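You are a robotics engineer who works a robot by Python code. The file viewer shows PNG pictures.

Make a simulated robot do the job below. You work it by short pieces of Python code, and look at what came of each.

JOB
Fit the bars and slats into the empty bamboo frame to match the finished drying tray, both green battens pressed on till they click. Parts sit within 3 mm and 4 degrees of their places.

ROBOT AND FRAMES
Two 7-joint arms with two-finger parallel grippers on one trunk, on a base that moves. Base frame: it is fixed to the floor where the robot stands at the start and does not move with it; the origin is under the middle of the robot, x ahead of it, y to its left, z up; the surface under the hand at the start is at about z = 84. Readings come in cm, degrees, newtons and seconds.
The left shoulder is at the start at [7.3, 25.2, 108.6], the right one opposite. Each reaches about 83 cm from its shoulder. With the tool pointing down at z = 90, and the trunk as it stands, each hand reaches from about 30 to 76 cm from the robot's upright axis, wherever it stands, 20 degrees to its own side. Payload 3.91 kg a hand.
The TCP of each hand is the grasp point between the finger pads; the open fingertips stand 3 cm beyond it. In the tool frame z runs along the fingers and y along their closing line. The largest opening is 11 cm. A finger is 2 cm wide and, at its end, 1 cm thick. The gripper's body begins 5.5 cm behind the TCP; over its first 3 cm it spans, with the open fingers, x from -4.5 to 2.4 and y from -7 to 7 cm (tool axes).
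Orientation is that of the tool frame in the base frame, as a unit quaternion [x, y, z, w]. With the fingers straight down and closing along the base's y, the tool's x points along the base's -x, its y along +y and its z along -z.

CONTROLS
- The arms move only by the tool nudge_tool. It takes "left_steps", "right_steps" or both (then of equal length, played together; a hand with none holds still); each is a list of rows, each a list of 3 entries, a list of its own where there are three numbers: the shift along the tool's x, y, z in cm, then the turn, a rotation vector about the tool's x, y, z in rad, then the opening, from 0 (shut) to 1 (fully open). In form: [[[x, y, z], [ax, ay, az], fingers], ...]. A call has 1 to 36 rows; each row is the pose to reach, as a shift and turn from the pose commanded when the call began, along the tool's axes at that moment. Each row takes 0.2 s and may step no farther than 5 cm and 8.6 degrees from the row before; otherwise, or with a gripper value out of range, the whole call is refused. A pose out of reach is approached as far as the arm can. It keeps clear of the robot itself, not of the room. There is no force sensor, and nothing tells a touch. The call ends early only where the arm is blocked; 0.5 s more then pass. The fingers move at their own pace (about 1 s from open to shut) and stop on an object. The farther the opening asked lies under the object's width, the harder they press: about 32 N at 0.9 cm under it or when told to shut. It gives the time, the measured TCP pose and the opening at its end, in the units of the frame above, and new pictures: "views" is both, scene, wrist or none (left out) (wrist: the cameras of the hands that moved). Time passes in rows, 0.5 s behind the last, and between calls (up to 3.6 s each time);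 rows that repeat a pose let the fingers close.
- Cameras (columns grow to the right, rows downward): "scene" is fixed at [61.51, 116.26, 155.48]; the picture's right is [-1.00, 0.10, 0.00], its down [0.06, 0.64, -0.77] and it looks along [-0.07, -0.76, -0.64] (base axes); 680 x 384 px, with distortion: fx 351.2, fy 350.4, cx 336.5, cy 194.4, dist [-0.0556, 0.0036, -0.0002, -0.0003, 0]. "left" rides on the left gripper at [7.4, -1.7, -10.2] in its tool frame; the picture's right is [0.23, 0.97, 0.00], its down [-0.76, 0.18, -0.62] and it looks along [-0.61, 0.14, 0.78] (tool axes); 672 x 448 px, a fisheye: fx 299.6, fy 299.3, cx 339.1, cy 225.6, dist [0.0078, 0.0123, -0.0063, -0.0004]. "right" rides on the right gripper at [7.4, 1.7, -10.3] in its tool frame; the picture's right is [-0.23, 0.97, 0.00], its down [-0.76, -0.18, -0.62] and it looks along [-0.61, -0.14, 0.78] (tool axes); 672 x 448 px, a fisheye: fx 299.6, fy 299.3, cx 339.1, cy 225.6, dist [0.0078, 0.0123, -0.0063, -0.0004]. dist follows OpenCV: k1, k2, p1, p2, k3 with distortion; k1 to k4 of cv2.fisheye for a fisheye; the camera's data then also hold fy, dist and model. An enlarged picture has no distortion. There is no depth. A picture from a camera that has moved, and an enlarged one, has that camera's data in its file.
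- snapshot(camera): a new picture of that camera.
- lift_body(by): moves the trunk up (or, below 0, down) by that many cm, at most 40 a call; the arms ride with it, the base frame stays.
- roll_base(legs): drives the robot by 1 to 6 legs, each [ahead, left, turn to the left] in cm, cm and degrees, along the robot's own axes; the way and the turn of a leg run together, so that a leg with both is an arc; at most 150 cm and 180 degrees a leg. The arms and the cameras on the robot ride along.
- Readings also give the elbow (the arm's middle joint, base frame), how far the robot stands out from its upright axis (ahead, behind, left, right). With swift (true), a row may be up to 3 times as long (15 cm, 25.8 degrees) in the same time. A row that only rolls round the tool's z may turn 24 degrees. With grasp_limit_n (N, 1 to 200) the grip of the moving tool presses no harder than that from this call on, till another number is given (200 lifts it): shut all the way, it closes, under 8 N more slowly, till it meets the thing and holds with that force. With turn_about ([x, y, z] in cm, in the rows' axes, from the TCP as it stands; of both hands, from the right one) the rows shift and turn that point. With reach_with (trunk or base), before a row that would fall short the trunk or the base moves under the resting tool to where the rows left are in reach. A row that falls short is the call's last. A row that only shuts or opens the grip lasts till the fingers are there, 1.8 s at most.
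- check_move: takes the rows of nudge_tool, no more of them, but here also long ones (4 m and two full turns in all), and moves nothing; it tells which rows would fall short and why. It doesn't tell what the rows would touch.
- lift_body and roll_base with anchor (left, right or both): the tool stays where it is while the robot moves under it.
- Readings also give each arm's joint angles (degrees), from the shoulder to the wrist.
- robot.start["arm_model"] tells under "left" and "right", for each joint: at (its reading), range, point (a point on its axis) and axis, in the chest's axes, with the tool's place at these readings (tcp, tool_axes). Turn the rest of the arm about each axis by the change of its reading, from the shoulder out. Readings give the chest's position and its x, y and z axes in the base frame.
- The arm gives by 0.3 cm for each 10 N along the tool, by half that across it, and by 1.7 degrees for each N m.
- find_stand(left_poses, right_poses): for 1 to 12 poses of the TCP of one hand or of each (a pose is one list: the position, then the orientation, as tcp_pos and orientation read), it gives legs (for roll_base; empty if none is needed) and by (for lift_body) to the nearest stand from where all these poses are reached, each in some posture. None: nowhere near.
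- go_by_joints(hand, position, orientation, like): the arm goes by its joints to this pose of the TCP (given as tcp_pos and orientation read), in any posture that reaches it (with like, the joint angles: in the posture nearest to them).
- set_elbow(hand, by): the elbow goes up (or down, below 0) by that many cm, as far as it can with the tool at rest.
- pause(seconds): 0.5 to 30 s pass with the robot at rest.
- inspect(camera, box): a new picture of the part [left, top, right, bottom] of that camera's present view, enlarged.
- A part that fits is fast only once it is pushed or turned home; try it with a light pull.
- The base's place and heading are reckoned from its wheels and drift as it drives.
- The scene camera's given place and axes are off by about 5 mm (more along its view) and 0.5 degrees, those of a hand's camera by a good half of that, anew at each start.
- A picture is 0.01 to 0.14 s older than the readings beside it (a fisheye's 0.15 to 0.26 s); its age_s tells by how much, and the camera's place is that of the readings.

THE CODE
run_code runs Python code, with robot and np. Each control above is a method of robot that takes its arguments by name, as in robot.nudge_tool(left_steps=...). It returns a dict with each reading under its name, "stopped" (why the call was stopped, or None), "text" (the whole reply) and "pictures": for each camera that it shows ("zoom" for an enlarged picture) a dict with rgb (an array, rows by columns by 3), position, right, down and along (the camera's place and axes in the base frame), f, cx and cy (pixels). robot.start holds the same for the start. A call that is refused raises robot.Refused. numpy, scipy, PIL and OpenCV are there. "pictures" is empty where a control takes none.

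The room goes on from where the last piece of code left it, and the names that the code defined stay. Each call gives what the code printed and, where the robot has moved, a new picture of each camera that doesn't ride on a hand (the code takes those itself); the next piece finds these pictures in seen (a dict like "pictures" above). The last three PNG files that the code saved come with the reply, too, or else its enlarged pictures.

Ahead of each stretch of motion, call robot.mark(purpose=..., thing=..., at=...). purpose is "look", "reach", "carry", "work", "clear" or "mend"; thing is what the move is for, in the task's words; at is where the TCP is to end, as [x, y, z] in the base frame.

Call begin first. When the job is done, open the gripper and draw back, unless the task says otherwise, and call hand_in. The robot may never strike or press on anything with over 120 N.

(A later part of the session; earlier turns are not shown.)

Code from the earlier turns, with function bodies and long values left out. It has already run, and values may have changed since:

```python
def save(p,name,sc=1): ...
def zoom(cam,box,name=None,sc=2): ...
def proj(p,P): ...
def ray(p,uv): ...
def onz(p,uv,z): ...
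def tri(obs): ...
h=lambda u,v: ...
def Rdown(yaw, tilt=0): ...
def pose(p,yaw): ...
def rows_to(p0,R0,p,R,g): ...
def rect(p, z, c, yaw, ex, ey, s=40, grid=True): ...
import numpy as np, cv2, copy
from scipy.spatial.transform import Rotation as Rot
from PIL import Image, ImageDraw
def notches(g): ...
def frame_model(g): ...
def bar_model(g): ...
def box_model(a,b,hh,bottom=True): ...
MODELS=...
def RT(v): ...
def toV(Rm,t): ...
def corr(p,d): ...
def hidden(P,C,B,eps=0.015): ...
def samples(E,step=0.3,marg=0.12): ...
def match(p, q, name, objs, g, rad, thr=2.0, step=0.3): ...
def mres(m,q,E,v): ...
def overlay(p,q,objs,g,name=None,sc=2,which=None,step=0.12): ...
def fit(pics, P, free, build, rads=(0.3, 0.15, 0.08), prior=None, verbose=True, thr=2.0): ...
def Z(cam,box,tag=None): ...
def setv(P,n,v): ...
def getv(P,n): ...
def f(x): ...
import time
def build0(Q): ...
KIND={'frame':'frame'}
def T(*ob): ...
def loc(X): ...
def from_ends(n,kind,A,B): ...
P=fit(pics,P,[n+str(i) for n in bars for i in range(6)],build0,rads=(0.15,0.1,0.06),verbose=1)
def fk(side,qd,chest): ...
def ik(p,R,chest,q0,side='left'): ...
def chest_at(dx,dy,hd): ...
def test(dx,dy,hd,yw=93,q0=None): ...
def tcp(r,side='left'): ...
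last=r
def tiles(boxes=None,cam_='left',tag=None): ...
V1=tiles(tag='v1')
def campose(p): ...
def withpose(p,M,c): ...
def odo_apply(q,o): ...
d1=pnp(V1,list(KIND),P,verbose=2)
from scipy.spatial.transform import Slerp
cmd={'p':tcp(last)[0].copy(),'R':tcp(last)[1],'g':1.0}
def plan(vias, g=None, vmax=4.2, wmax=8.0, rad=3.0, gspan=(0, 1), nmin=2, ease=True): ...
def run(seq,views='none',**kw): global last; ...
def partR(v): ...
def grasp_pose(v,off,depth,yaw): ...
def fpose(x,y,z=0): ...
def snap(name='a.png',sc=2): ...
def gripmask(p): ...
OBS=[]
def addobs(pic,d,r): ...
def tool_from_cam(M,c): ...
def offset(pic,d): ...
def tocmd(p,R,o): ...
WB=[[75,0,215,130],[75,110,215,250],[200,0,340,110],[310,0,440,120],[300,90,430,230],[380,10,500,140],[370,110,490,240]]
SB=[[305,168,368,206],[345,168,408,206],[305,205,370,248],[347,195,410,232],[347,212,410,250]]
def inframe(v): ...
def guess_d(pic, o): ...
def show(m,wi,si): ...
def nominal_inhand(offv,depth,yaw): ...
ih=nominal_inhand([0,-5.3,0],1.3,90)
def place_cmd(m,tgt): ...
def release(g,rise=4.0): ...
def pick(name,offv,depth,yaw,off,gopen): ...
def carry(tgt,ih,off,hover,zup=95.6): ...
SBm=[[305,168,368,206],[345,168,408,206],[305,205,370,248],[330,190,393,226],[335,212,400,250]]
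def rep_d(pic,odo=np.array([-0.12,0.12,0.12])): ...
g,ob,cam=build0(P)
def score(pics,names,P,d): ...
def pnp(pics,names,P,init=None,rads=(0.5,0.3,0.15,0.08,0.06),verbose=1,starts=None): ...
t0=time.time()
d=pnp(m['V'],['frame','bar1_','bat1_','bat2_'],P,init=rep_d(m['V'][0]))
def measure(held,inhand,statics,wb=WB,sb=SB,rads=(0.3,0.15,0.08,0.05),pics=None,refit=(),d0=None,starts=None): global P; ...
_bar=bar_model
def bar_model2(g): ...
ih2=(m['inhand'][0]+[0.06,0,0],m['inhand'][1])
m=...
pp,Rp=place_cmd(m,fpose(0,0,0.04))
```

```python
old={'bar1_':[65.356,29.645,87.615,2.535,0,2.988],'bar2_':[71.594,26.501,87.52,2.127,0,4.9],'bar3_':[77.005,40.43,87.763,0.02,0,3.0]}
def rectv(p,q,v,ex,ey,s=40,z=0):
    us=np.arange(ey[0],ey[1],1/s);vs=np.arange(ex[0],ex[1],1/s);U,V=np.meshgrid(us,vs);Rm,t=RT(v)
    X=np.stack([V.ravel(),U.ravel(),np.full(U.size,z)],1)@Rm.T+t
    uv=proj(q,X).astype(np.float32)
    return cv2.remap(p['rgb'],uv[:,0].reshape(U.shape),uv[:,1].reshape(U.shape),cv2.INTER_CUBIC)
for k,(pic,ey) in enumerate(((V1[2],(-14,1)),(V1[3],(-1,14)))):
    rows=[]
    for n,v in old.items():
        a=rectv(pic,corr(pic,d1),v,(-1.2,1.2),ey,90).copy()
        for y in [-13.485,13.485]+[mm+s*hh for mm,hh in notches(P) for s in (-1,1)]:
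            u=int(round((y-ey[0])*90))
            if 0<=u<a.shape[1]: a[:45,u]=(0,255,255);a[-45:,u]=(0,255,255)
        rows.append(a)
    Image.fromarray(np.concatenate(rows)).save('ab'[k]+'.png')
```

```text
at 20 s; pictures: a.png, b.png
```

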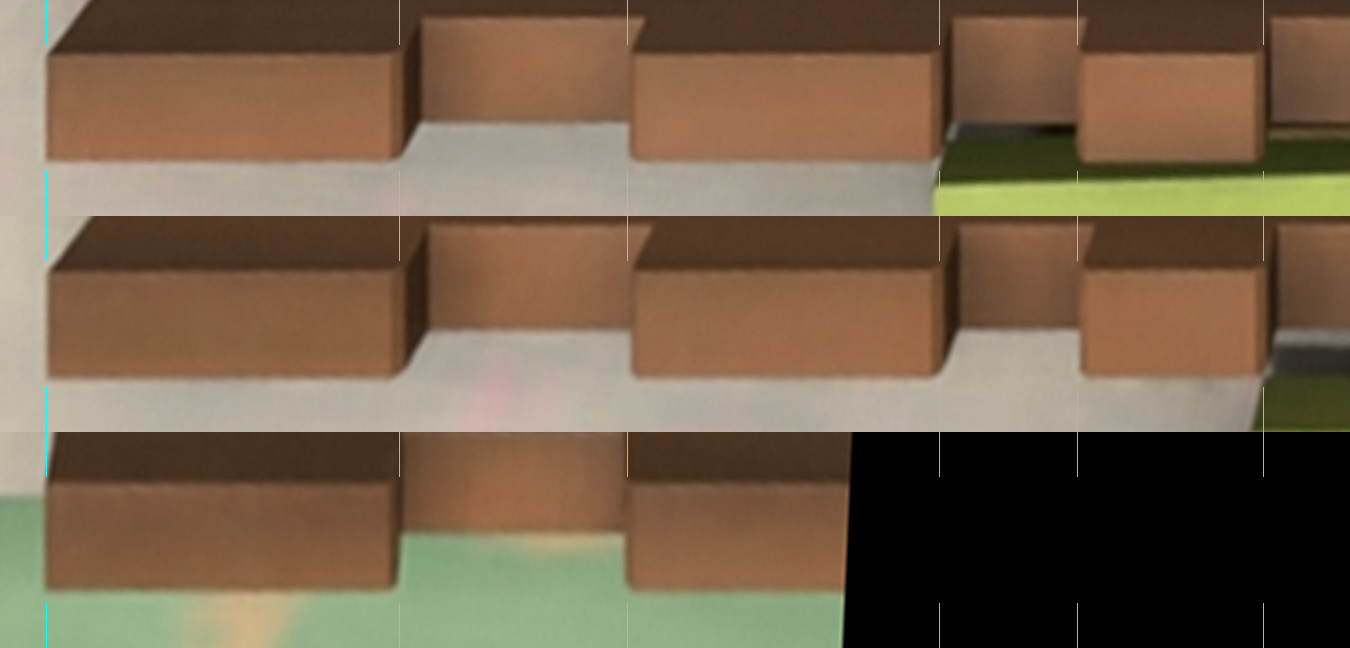

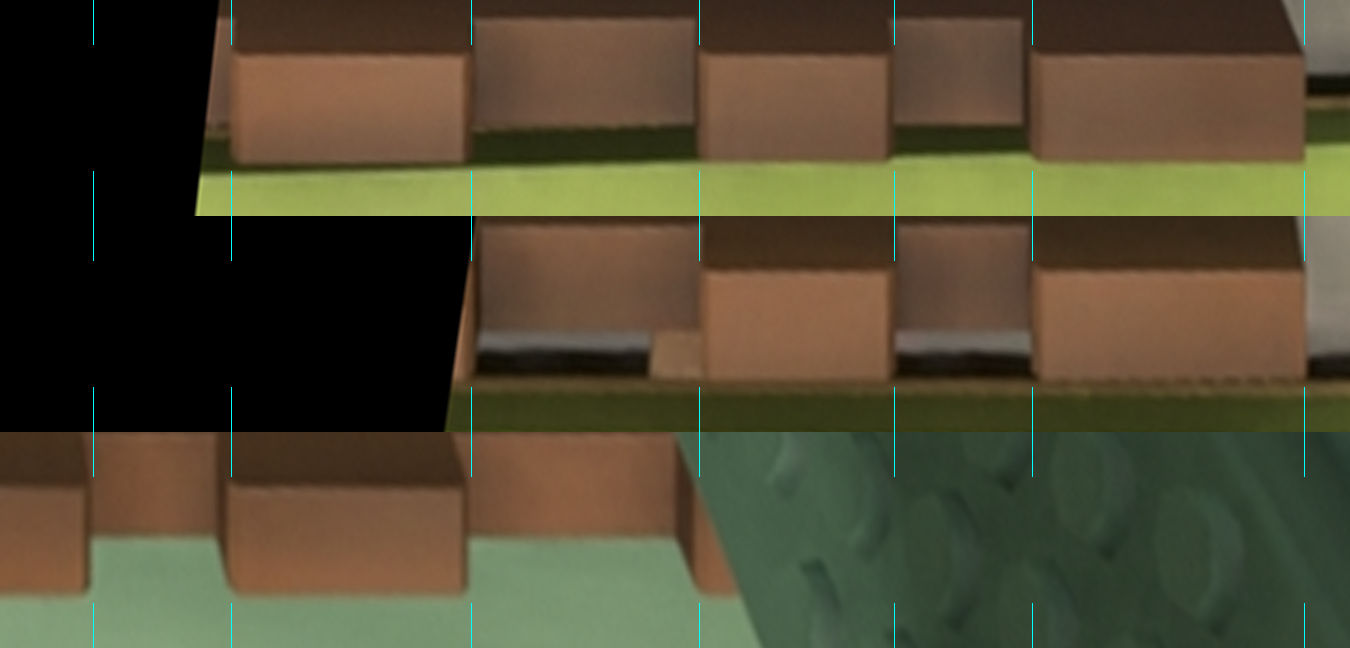

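```python
def oscore(prs,name,Q):
    o={n:(k,getv(Q,n)) for n,k in KIND.items()};n=[];E=MODELS[KIND[name]](Q)[0]
    for p,q in prs:
        mm=match(p,q,name,o,Q,0.06)
        n.append(0 if mm is None else np.exp(-0.5*(mres(mm,q,E,o[name][1])/mm['sc']/0.02)**2).sum())
    return np.array([sum(a for a,(p,q) in zip(n,prs) if p['cam']==c) for c in ('left','scene')])
def fit_held(m,name,v0,axis=1,sig=(0.3,0.3,0.3,0.6,0.3,0.3),starts=None):
    global P
    prs=[(p,corr(p,m['d'])) for p in m['V']]+[(p,corr(p,getv(P,'scene'))) for p in m['S']]
    cq={id(p):q for p,q in prs}
    def b(Q):
        o={n:(k,getv(Q,n)) for n,k in KIND.items()}
        return Q,(lambda p:o),(lambda p:cq[id(p)])
    sig=list(sig)
    if axis==0: sig[3],sig[4]=sig[4],sig[3]
    res=[]
    for da,dz,dp in starts or [(0,0,0),(0.12,0,0),(-0.12,0,0),(0,0.15,0),(0,-0.15,0),(0,0.1,0.5),(0,0.1,-0.5),(0,-0.1,0.5),(0,-0.1,-0.5)]:
        v=np.array(v0,float);v[axis]+=da;v[2]+=dz;v[3 if axis==1 else 4]+=dp
        Q=dict(P);setv(Q,name,v);fr=[name+str(i) for i in range(6)]
        Q=fit([(p,[name]) for p,q in prs],Q,fr,b,rads=(0.15,0.08,0.05,0.04),prior={name+str(i):(v0[i],sig[i]) for i in range(6)},verbose=0)
        res.append((oscore(prs,name,Q),getv(Q,name)))
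    res.sort(key=lambda a:-(2*a[0][0]+a[0][1]))
    for s_,v in res[:4]: print('  ',s_.round(0),inframe(v).round(2))
    v=res[0][1];setv(P,name,v)
    pw,Rw=tool_from_cam(*campose(corr(m['V'][0],m['d'])))
    m['inhand']=(Rw.inv().apply(v[:3]-pw),Rw.inv()*partR(v));print('in hand',m['inhand'][0].round(2))
    return m
def hand_pose(m,ih):
    pw,Rw=tool_from_cam(*campose(corr(m['V'][0],m['d'])));return toV((Rw*ih[1]).as_matrix(),pw+Rw.apply(ih[0]))
v0=hand_pose(m,ih);print('nominal',inframe(v0).round(2))
m=fit_held(m,'bar2_',v0)
show(m,[3,4],[3])
```

```text
nominal [ 0.1  -0.07  2.78  0.27 -0.12  0.14]
   [ 88. 399.] [ 0.07  0.06  2.59  0.15 -0.19  0.1 ]
   [ 82. 410.] [ 0.06 -0.03  2.52  0.08 -0.17  0.14]
   [ 82. 410.] [ 0.06 -0.03  2.52  0.08 -0.17  0.14]
   [ 82. 410.] [ 0.06 -0.03  2.52  0.08 -0.17  0.14]
in hand [-5.43  0.03  1.89]
at 20 s; pictures: a.png, b.png, c.png
```

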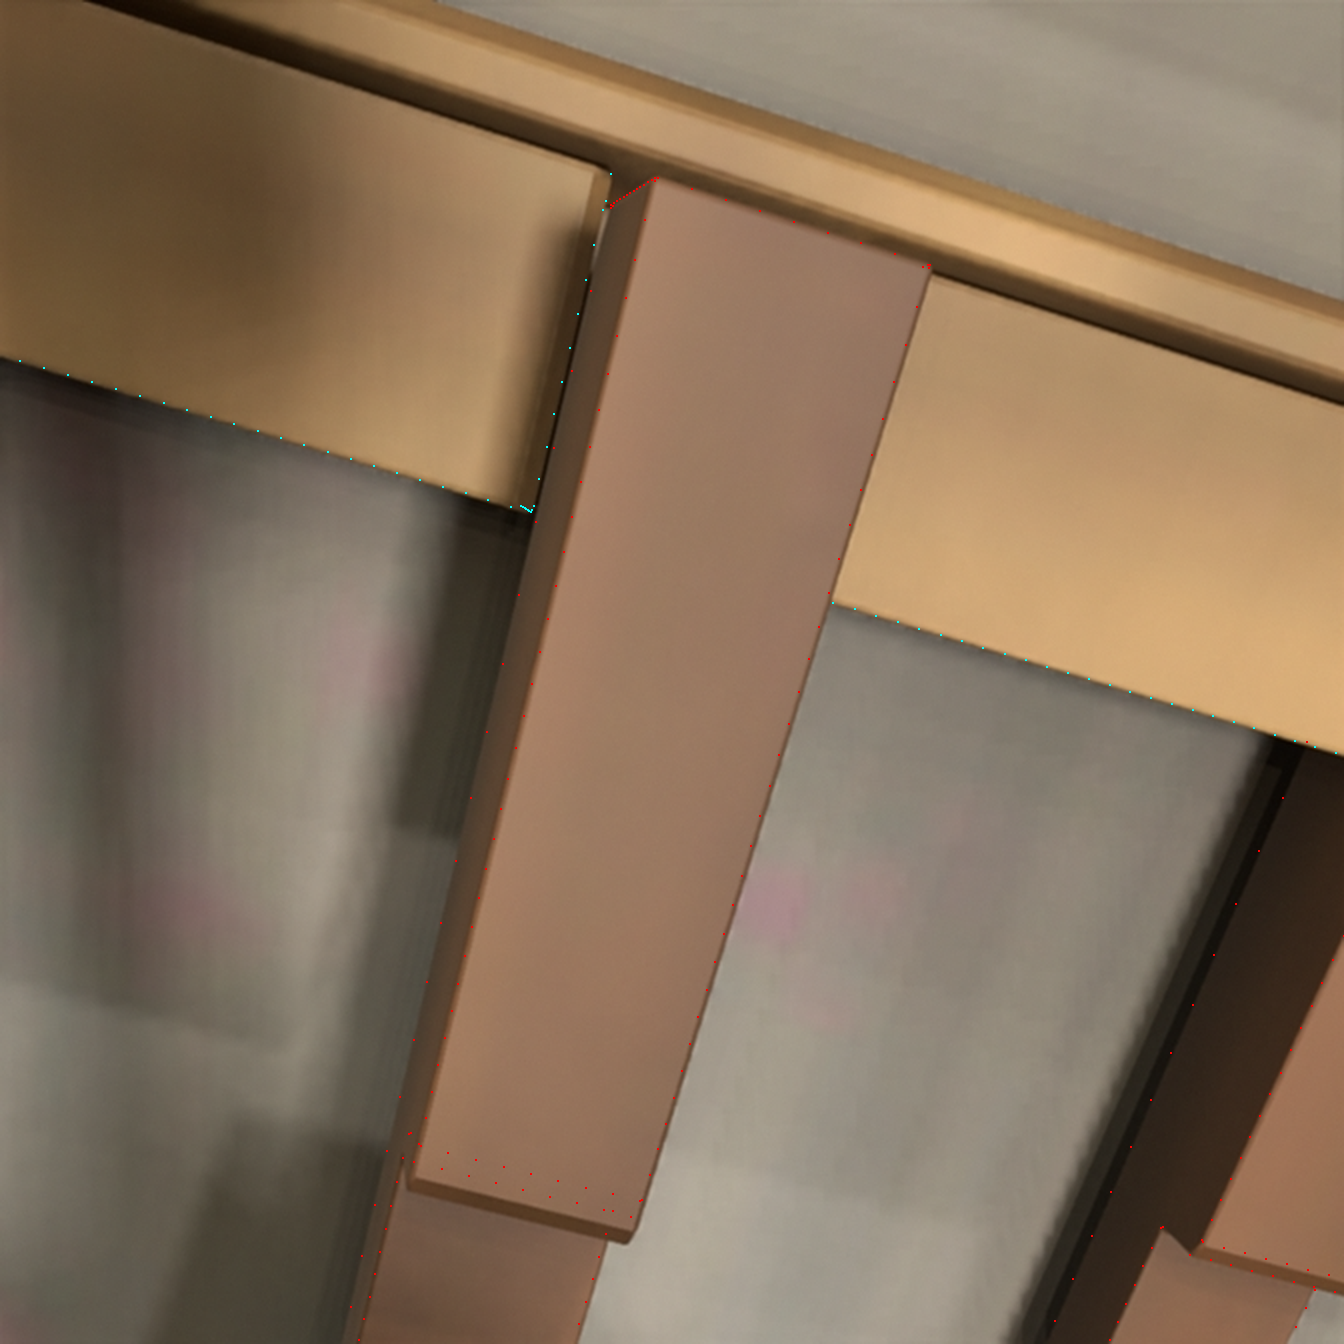

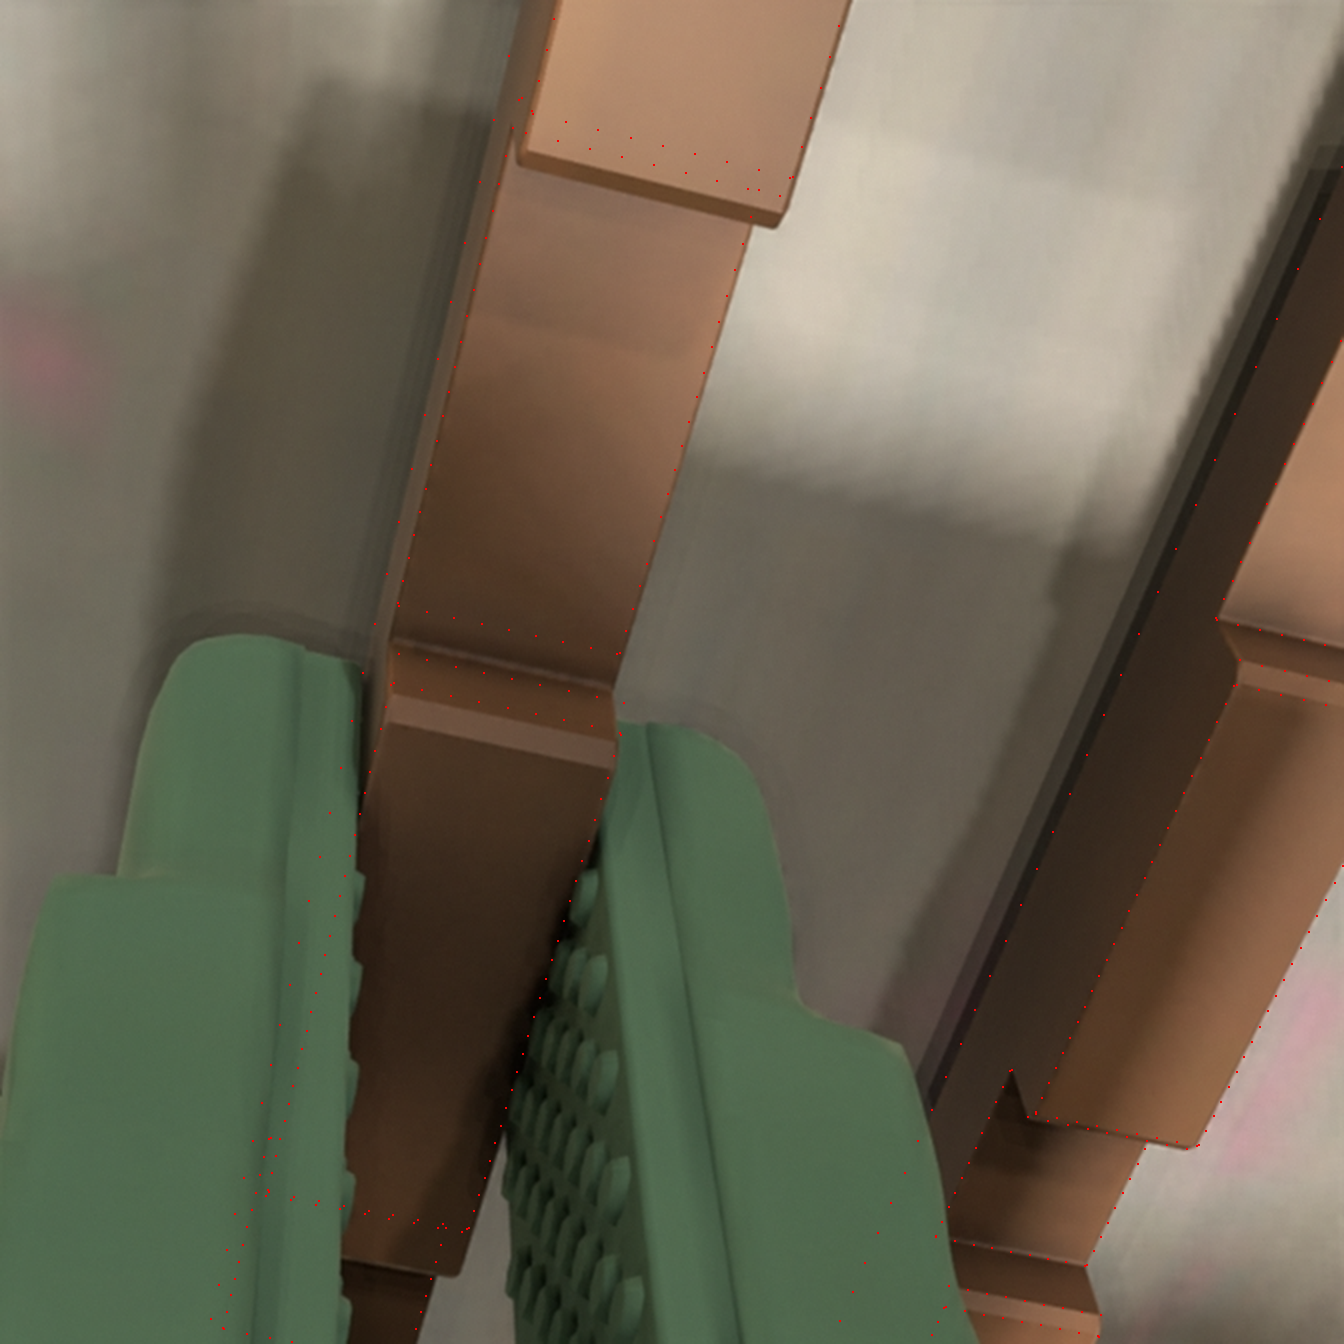

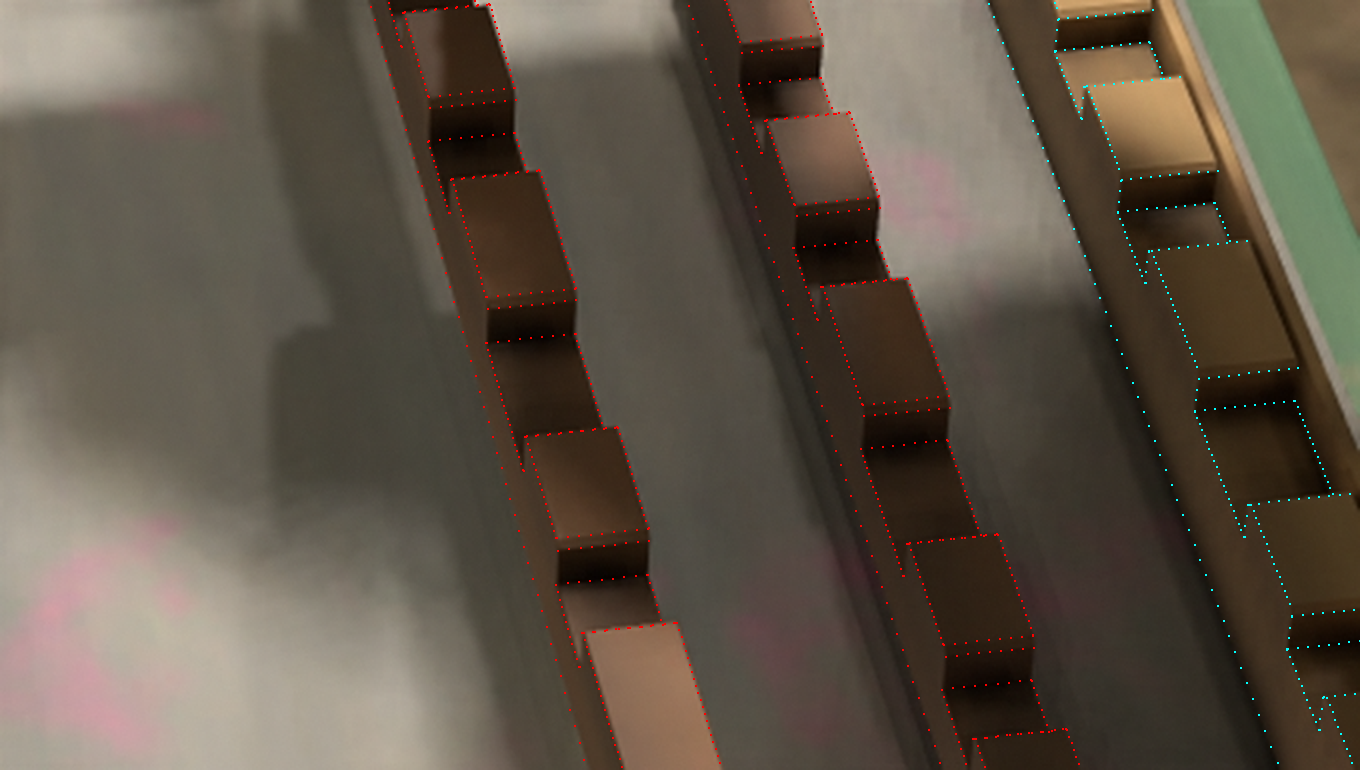

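```python
print([ (p['age_s'],p['position']) for p in m['V'][:2]])
OBS.pop()
mo=m
m=measure('bar2_',ih,['frame','bar1_','bat1_','bat2_'],sb=SBm,refit=['bar1_'])
print([ (p['age_s'],p['position']) for p in m['V'][:2]])
print(np.abs(m['V'][3]['rgb'].astype(int)-mo['V'][3]['rgb']).mean())
m=fit_held(m,'bar2_',hand_pose(m,ih))
show(m,[3,4],[3])
```

```text
[(0.202, array([ 51.57,  26.11, 101.78])), (0.202, array([ 51.57,  26.11, 101.78]))]
pnp scores [575, 575, 574, 574, 273, 270, 168] [-0.22  0.83 -0.3   0.04  0.05  0.09]
tool world [49.57 33.62 92.29] offset [0.05 0.06 0.45] [ 0.13 -0.29  0.06]
d [-0.23  0.83 -0.31  0.02  0.06  0.1 ] frame [49.183 38.983 87.836  0.     0.     2.969]
bar1_ [-5.15  0.08  0.01  0.04 -0.25 -0.01]
HELD in frame [ 0.06 -0.03  2.52  0.09 -0.19  0.14] | in hand [-5.34  0.04  1.96] change [0.06 0.18 0.  ]
[(0.202, array([ 51.57,  26.11, 101.78])), (0.202, array([ 51.57,  26.11, 101.78]))]
3.4894246327003025
   [ 83. 409.] [ 0.06 -0.03  2.52  0.09 -0.17  0.14]
   [ 83. 409.] [ 0.06 -0.03  2.52  0.09 -0.17  0.14]
   [ 83. 408.] [ 0.06 -0.03  2.52  0.08 -0.18  0.14]
   [ 88. 397.] [ 0.07  0.06  2.59  0.16 -0.2   0.1 ]
in hand [-5.34  0.04  1.96]
at 20 s; pictures: a.png, b.png, c.png
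```

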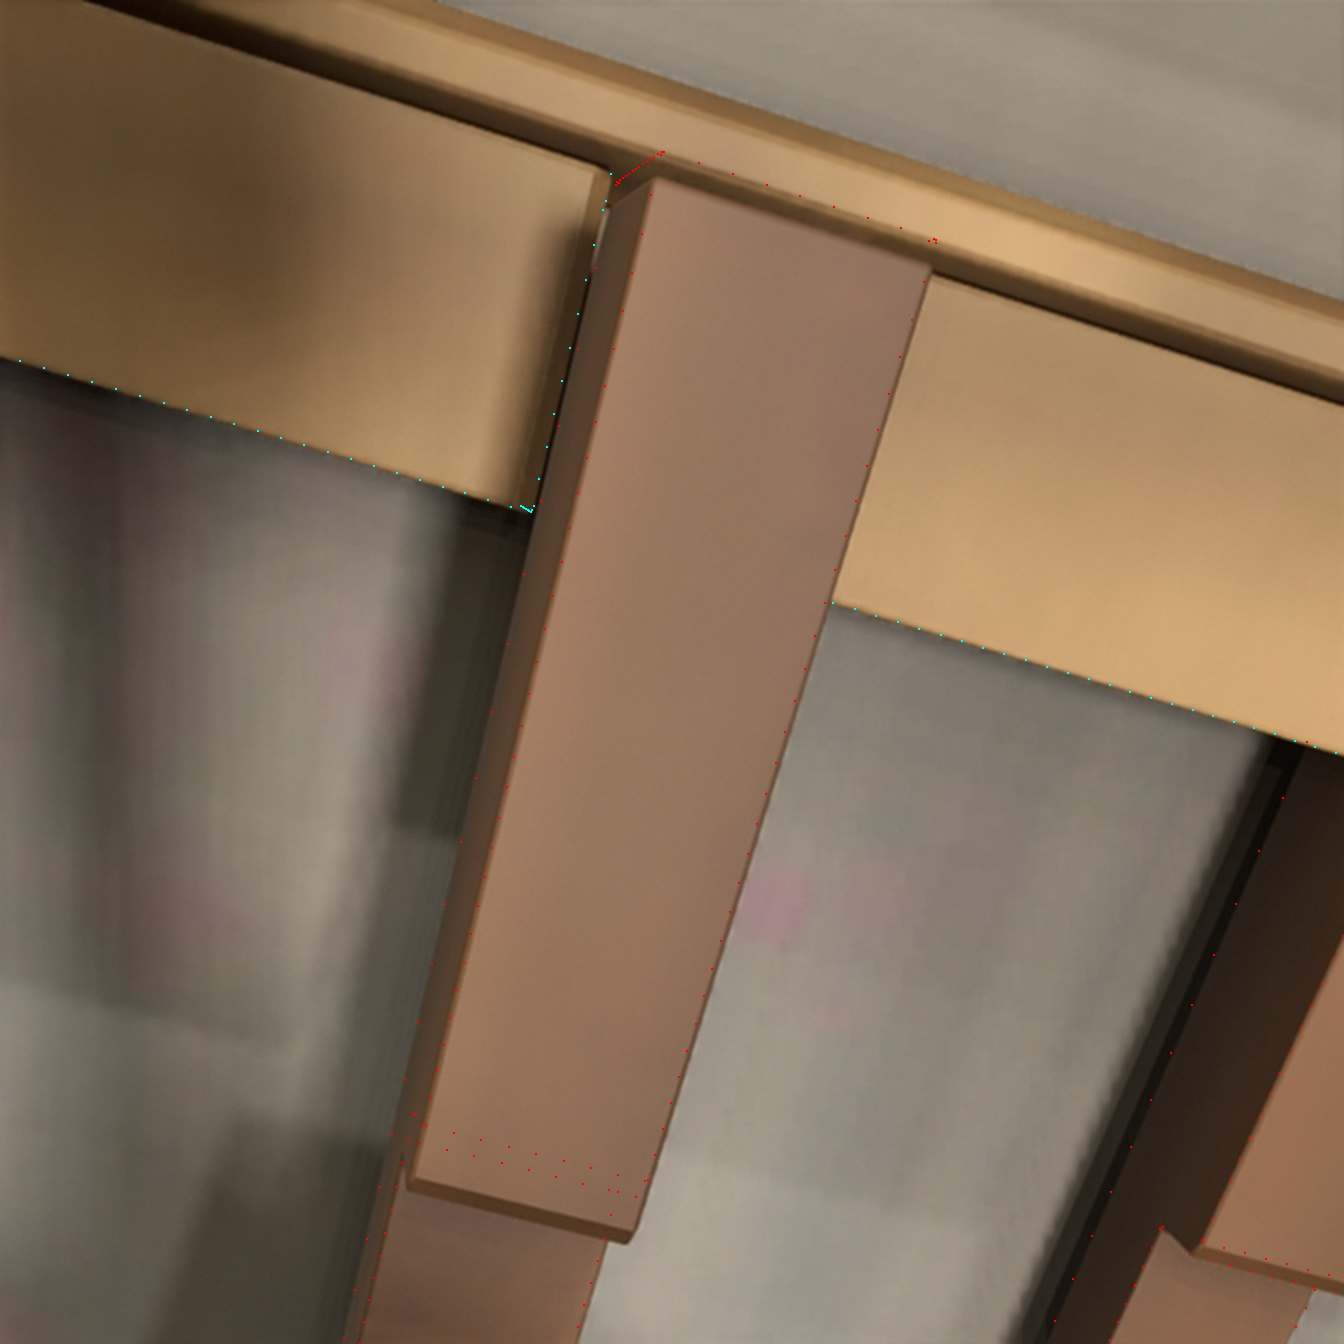

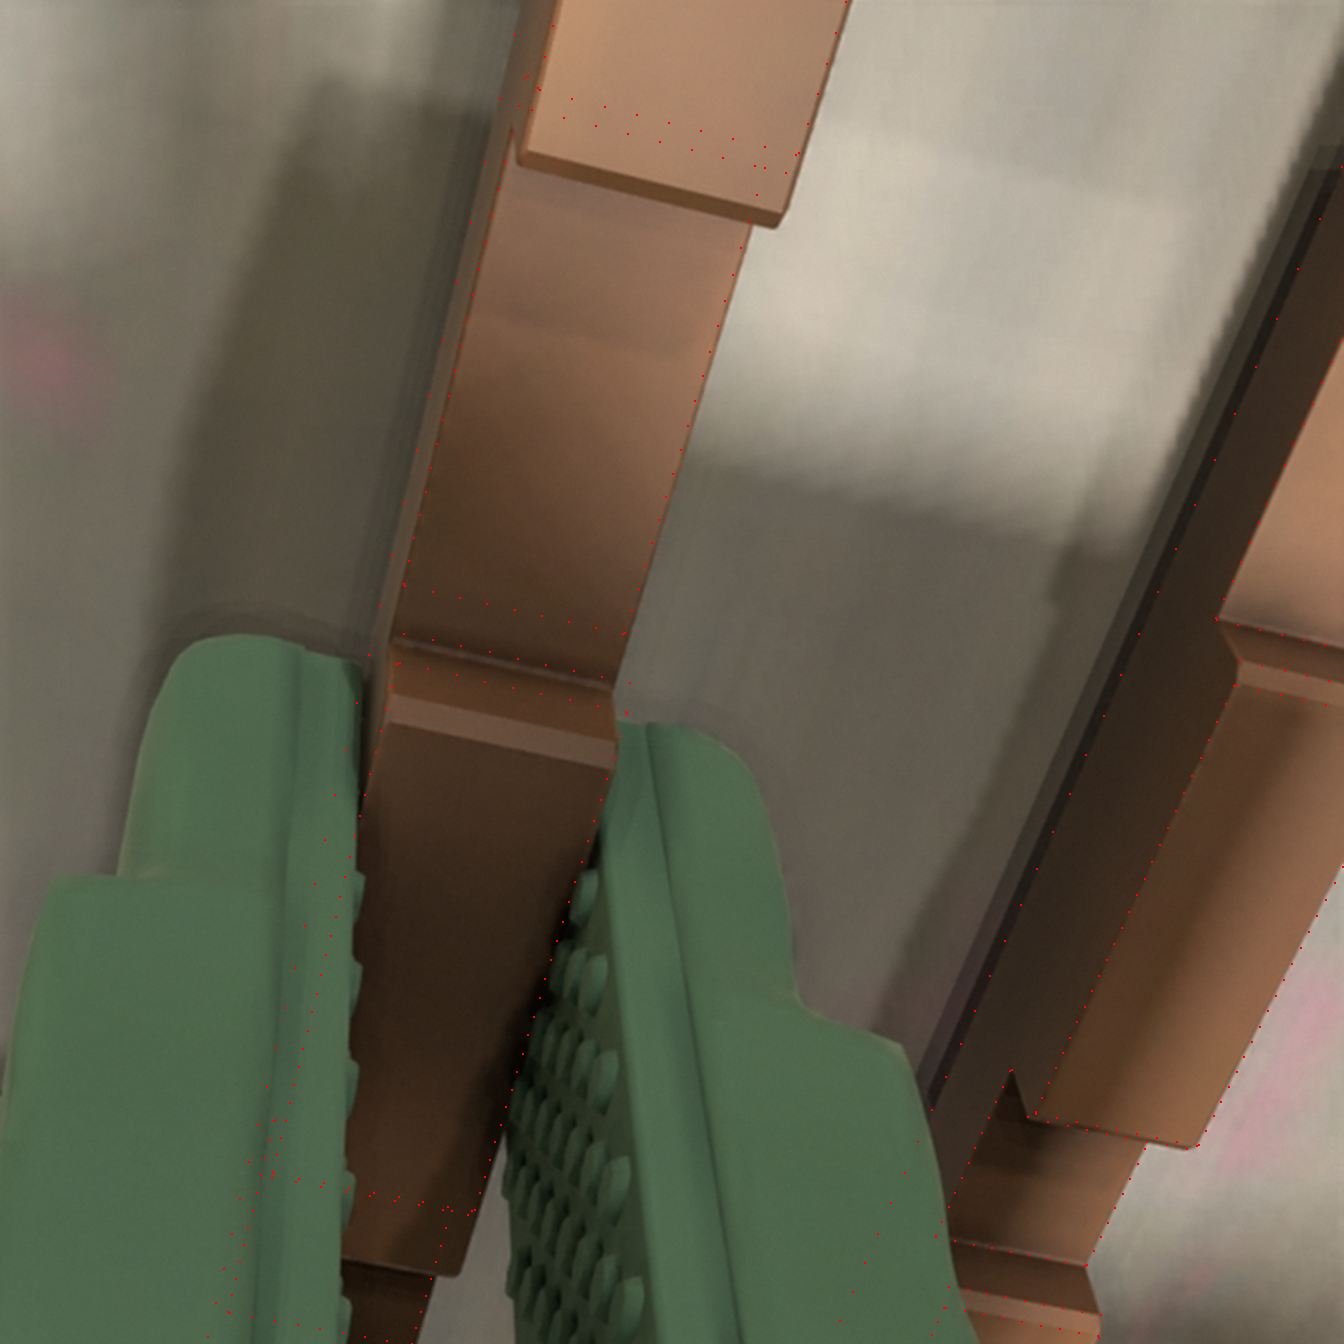

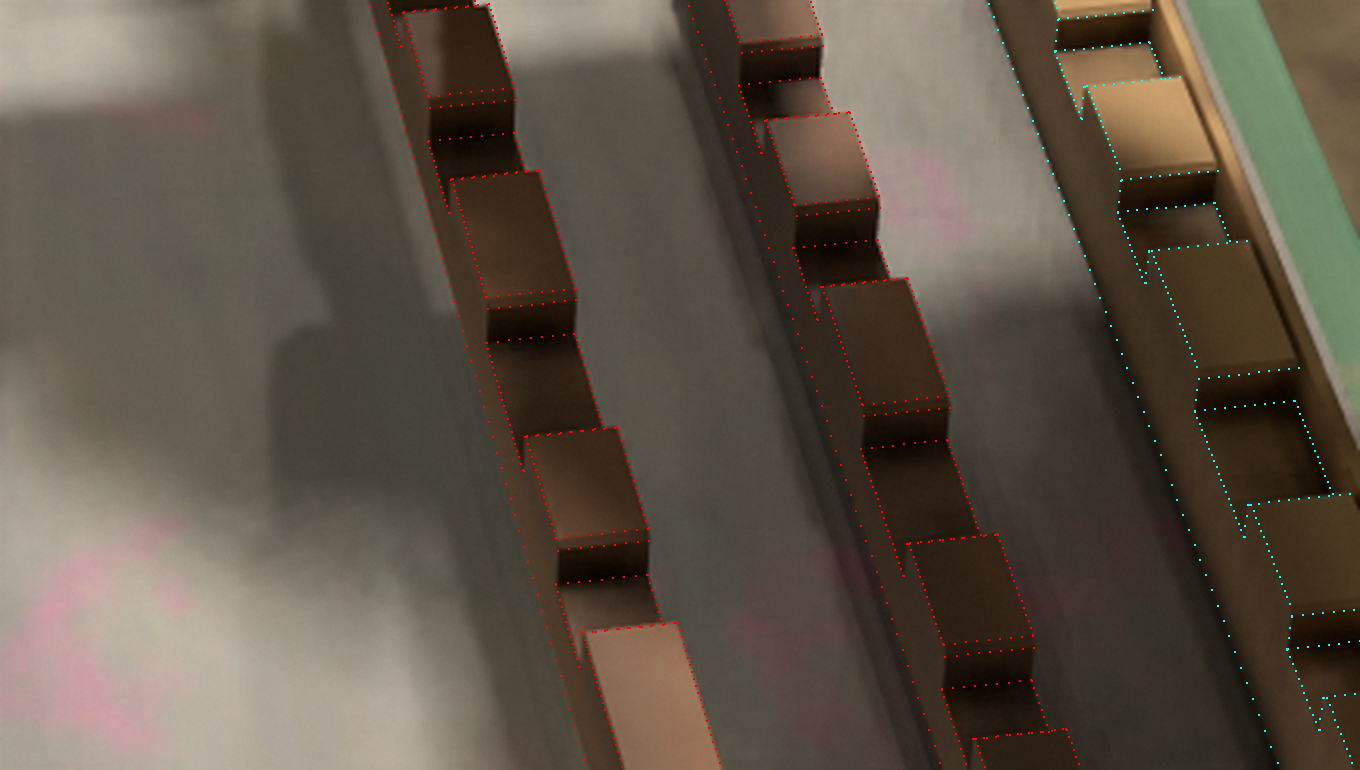

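```python
OBS.pop()
setv(P,'bar2_',fpose(0.07,0.05,2.58)+np.array([0,0,0,0.12,-0.2,0.12]))
def cmd_for(vnow,tgt):
    dR=partR(tgt)*partR(vnow).inv();c=np.array(vnow[:3]);pw=cmd['p']+[-0.05,0.1,0.1]
    return np.array(tgt[:3])+dR.apply(pw-c)-[-0.05,0.1,0.1],dR*cmd['R']
pp,Rp=cmd_for(getv(P,'bar2_'),fpose(0,0,0.03))
print(pp-cmd['p'],np.degrees((Rp*cmd['R'].inv()).as_rotvec()))
r=run([(pp+[0,0,z],Rp,0.) for z in (2.15,1.75,1.2,0.6,0.15,0.0)])
ST3=[(0,0,0),(0,0,0.25),(0,0,-0.25)]
m2=measure('bar2_',(np.array([-5.42,0.01,1.62]),ih[1]),['frame','bar1_','bat1_','bat2_'],sb=SBm,refit=['bar1_'],starts=ST3)
show(m2,[3],[4])
```

```text
[-0.07343082 -0.05054205 -2.53851514] [-0.13039968  0.19338016 -0.12020927]
rows 6 stopped None | t 21.7 tcp [49.54 33.53 89.47] err [0.09 0.02 0.17] [-0.75  0.01  0.15] w 1.11 q [9.8, 75.8, 29.1, 126.9, 84.3, -103.5, 141.1] chest [8.08, -0.57, 109.66]
pnp scores [391, 391, 390] [-0.04  0.42 -0.13 -0.42 -0.21 -0.06]
tool world [49.4  33.61 89.68] offset [-0.05  0.11  0.38] [-0.2  -0.19  0.11]
d [-0.04  0.42 -0.13 -0.43 -0.23 -0.05] frame [49.18  38.984 87.836  0.     0.     2.956]
bar1_ [-5.15  0.07  0.    0.01 -0.26  0.  ]
HELD in frame [-0.05  0.05  0.41  1.56  0.16 -0.03] | in hand [-5.43 -0.02  1.42] change [ 0.03 -1.73  0.11]
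at 22 s; pictures: scene, a.png, b.png
```

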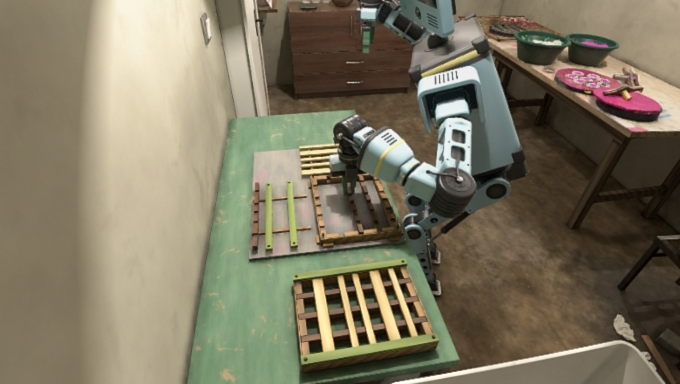

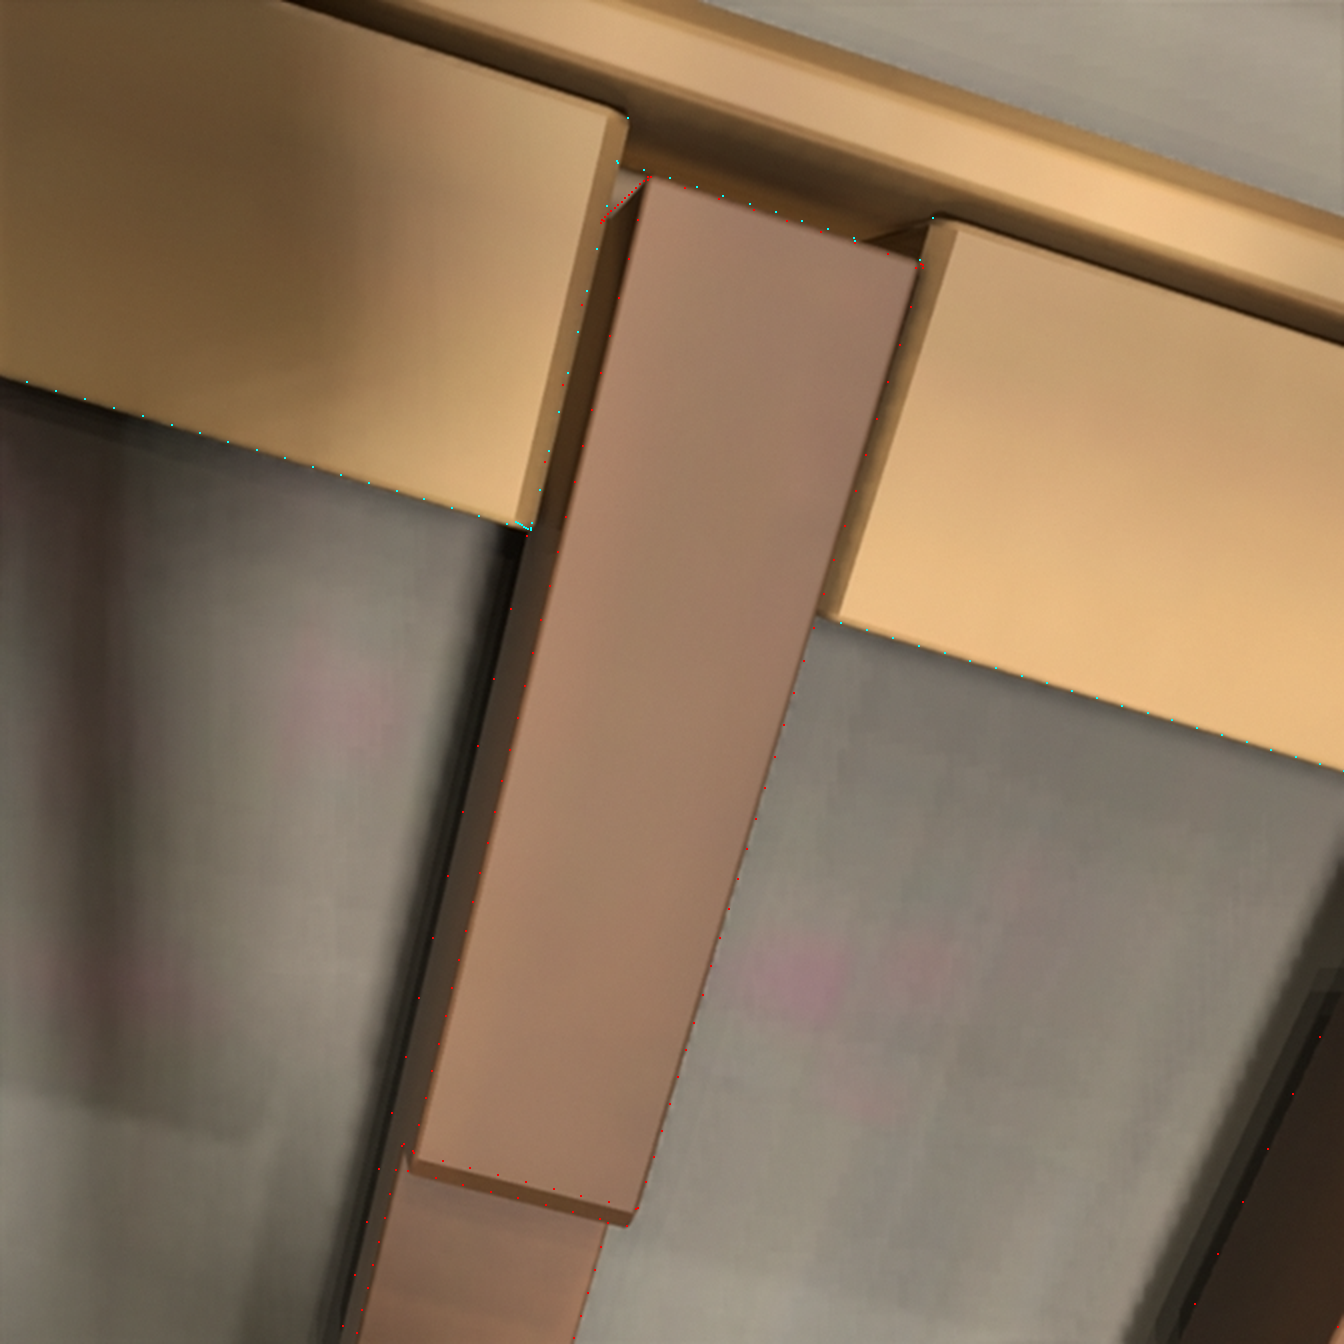

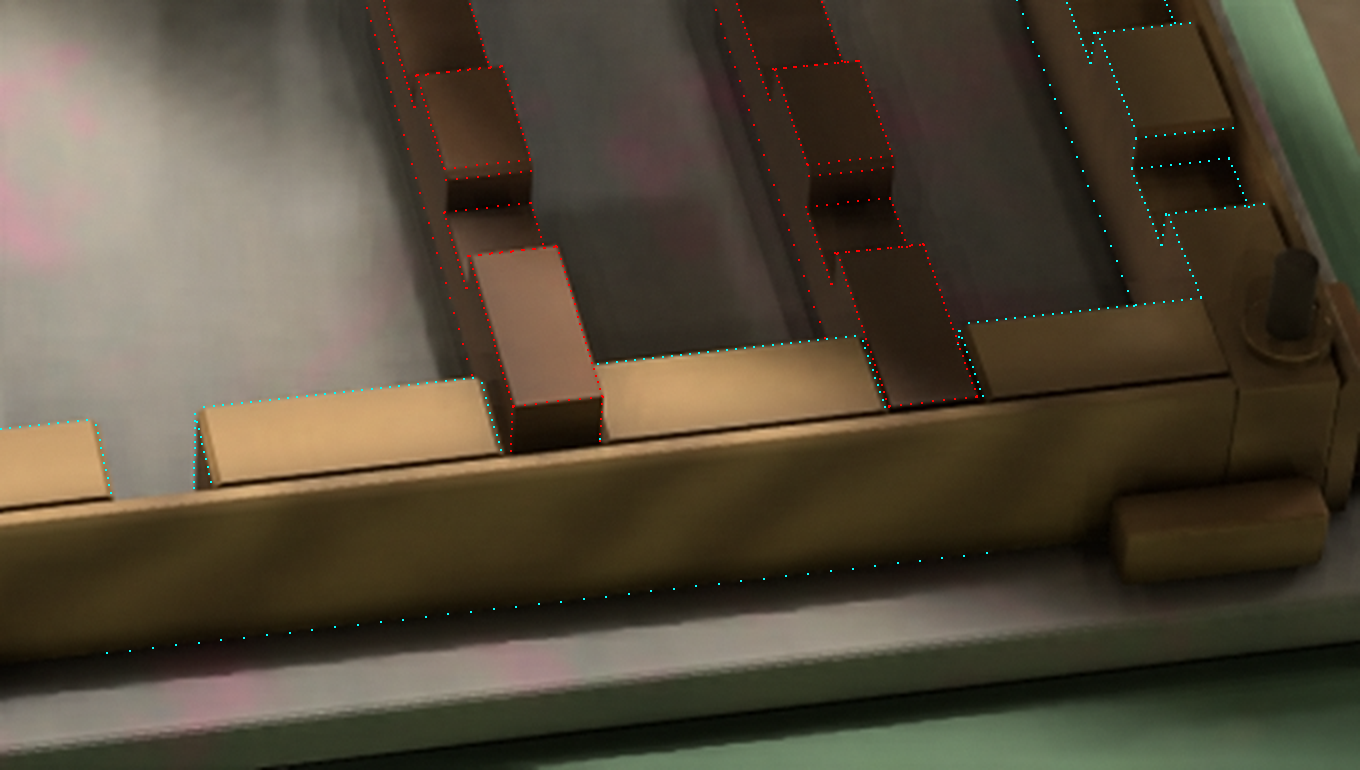

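```python
r=release(0.21)
S=tiles(SBm,'scene','s')
def fit_static(names,pics,init=None,rads=(0.25,0.12,0.06)):
    global P
    Q=dict(P)
    for n,v in (init or {}).items(): setv(Q,n,v)
    fr=[n+str(i) for n in names for i in range(6)]
    Q=fit([(p,names) for p in pics],Q,fr,build0,rads=rads,prior={k:(Q[k],0.1 if k[-1] in '0145' else 0.4) for k in fr},verbose=0)
    P=Q
    for n in names: print(n,inframe(getv(P,n)).round(2))
fit_static(['bar2_'],S,{'bar2_':fpose(-0.04,0.05,0)})
g,ob,cam=build0(P);overlay(S[4],cam(S[4]),ob(0),P,'a.png')
```

```text
rows 1 stopped None | t 22.3 tcp [49.52 33.47 89.05] err [ 0.07 -0.04 -0.25] [-0.26 -0.14  0.15] w 2.33 q [9.6, 76.0, 28.6, 127.0, 83.8, -103.3, 141.3] chest [8.12, -0.6, 109.66]
bar2_ [-0.07  0.02 -0.06 -0.04 -0.03 -0.03]
at 22 s; pictures: scene, a.png
```

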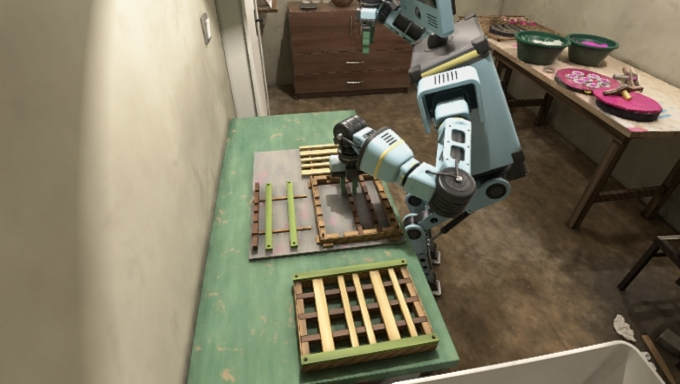

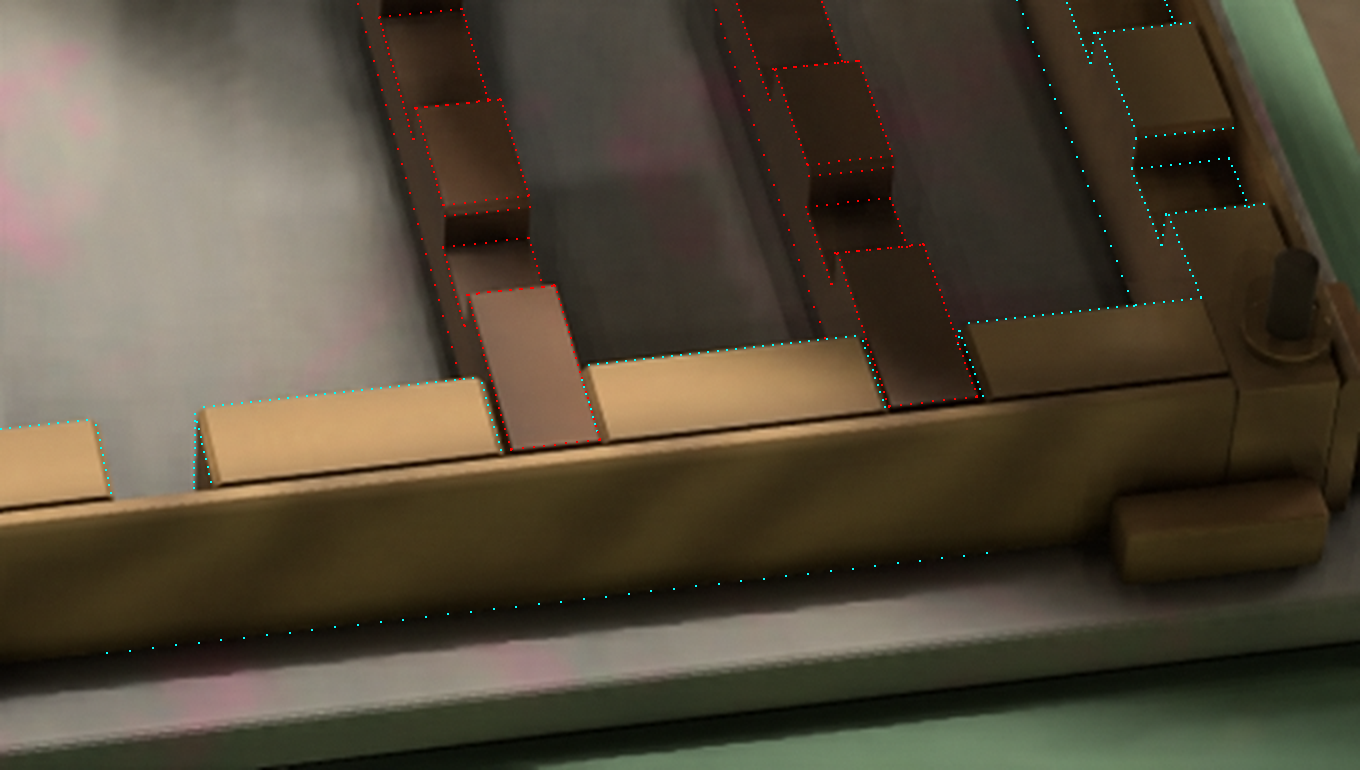

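```python
_plan=plan
def plan(vias,g=None,soft=True,**kw):
    s=_plan(vias,g=g,**kw)
    if soft:
        (pa,Ra,ga),(pb,Rb,gb)=s[-2],s[-1];SL=Slerp([0,1],Rot.concatenate([Ra,Rb]))
        s=s[:-1]+[(pa+(pb-pa)*0.93,SL(0.93),gb),(pb,Rb,gb)]
    return s
def chk(seq):
    t=robot.check_move(left_steps=[rows_to(cmd['p'],cmd['R'],p,R,float(g)) for p,R,g in seq])['text']
    if 'every row' not in t: print(t)
    return 'every row' in t
offB=(np.array([-0.12,0.1,0.1]),Rot.from_rotvec(np.radians([-0.1,-0.1,0])))
pg,Rg=tocmd(*grasp_pose(getv(P,'bar3_'),[0,-5.3,0],1.3,90),offB)
THING='third bar'
robot.mark(purpose='reach',thing=THING,at=list(map(float,pg)))
up=cmd['p'].copy();up[2]=95.0
seq=plan([(up,cmd['R']),(pg+[0,0,5.5],Rg),(pg+[0,0,2.3],Rg)],rad=2.5,g=0.19)
assert chk(seq+[(pg,Rg,0.19)])
r=run(seq);print(r['left_elbow'])
s=snap()
PB=[[130,0,310,240],[290,0,450,160],[280,100,440,260],[400,0,600,170],[400,140,610,310]]
V=tiles(PB,tag='v')
d=pnp(V,list(KIND),P,init=rep_d(V[0]),starts=ST3);addobs(V[0],d,last);off=offset(V[0],d)
g,ob,cam=build0(P);overlay(V[2],corr(V[2],d),ob(0),P,'b.png')
```

```text
rows 12 stopped None | t 25.1 tcp [77.5  34.96 91.49] err [ 0.1  -0.08 -0.17] [-0.04 -0.08 -0.33] w 2.19 q [-38.7, 135.3, 39.7, 44.9, 126.0, -77.4, 100.0] chest [8.03, -0.69, 109.84]
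[47.23, 36.63, 115.55]
pnp scores [523, 522, 330] [-0.13  0.47 -0.03  0.09  0.12  0.03]
tool world [77.41 35.17 91.72] offset [0.01 0.14 0.06] [-0.13  0.   -0.25]
at 25 s; pictures: scene, a.png, b.png
```

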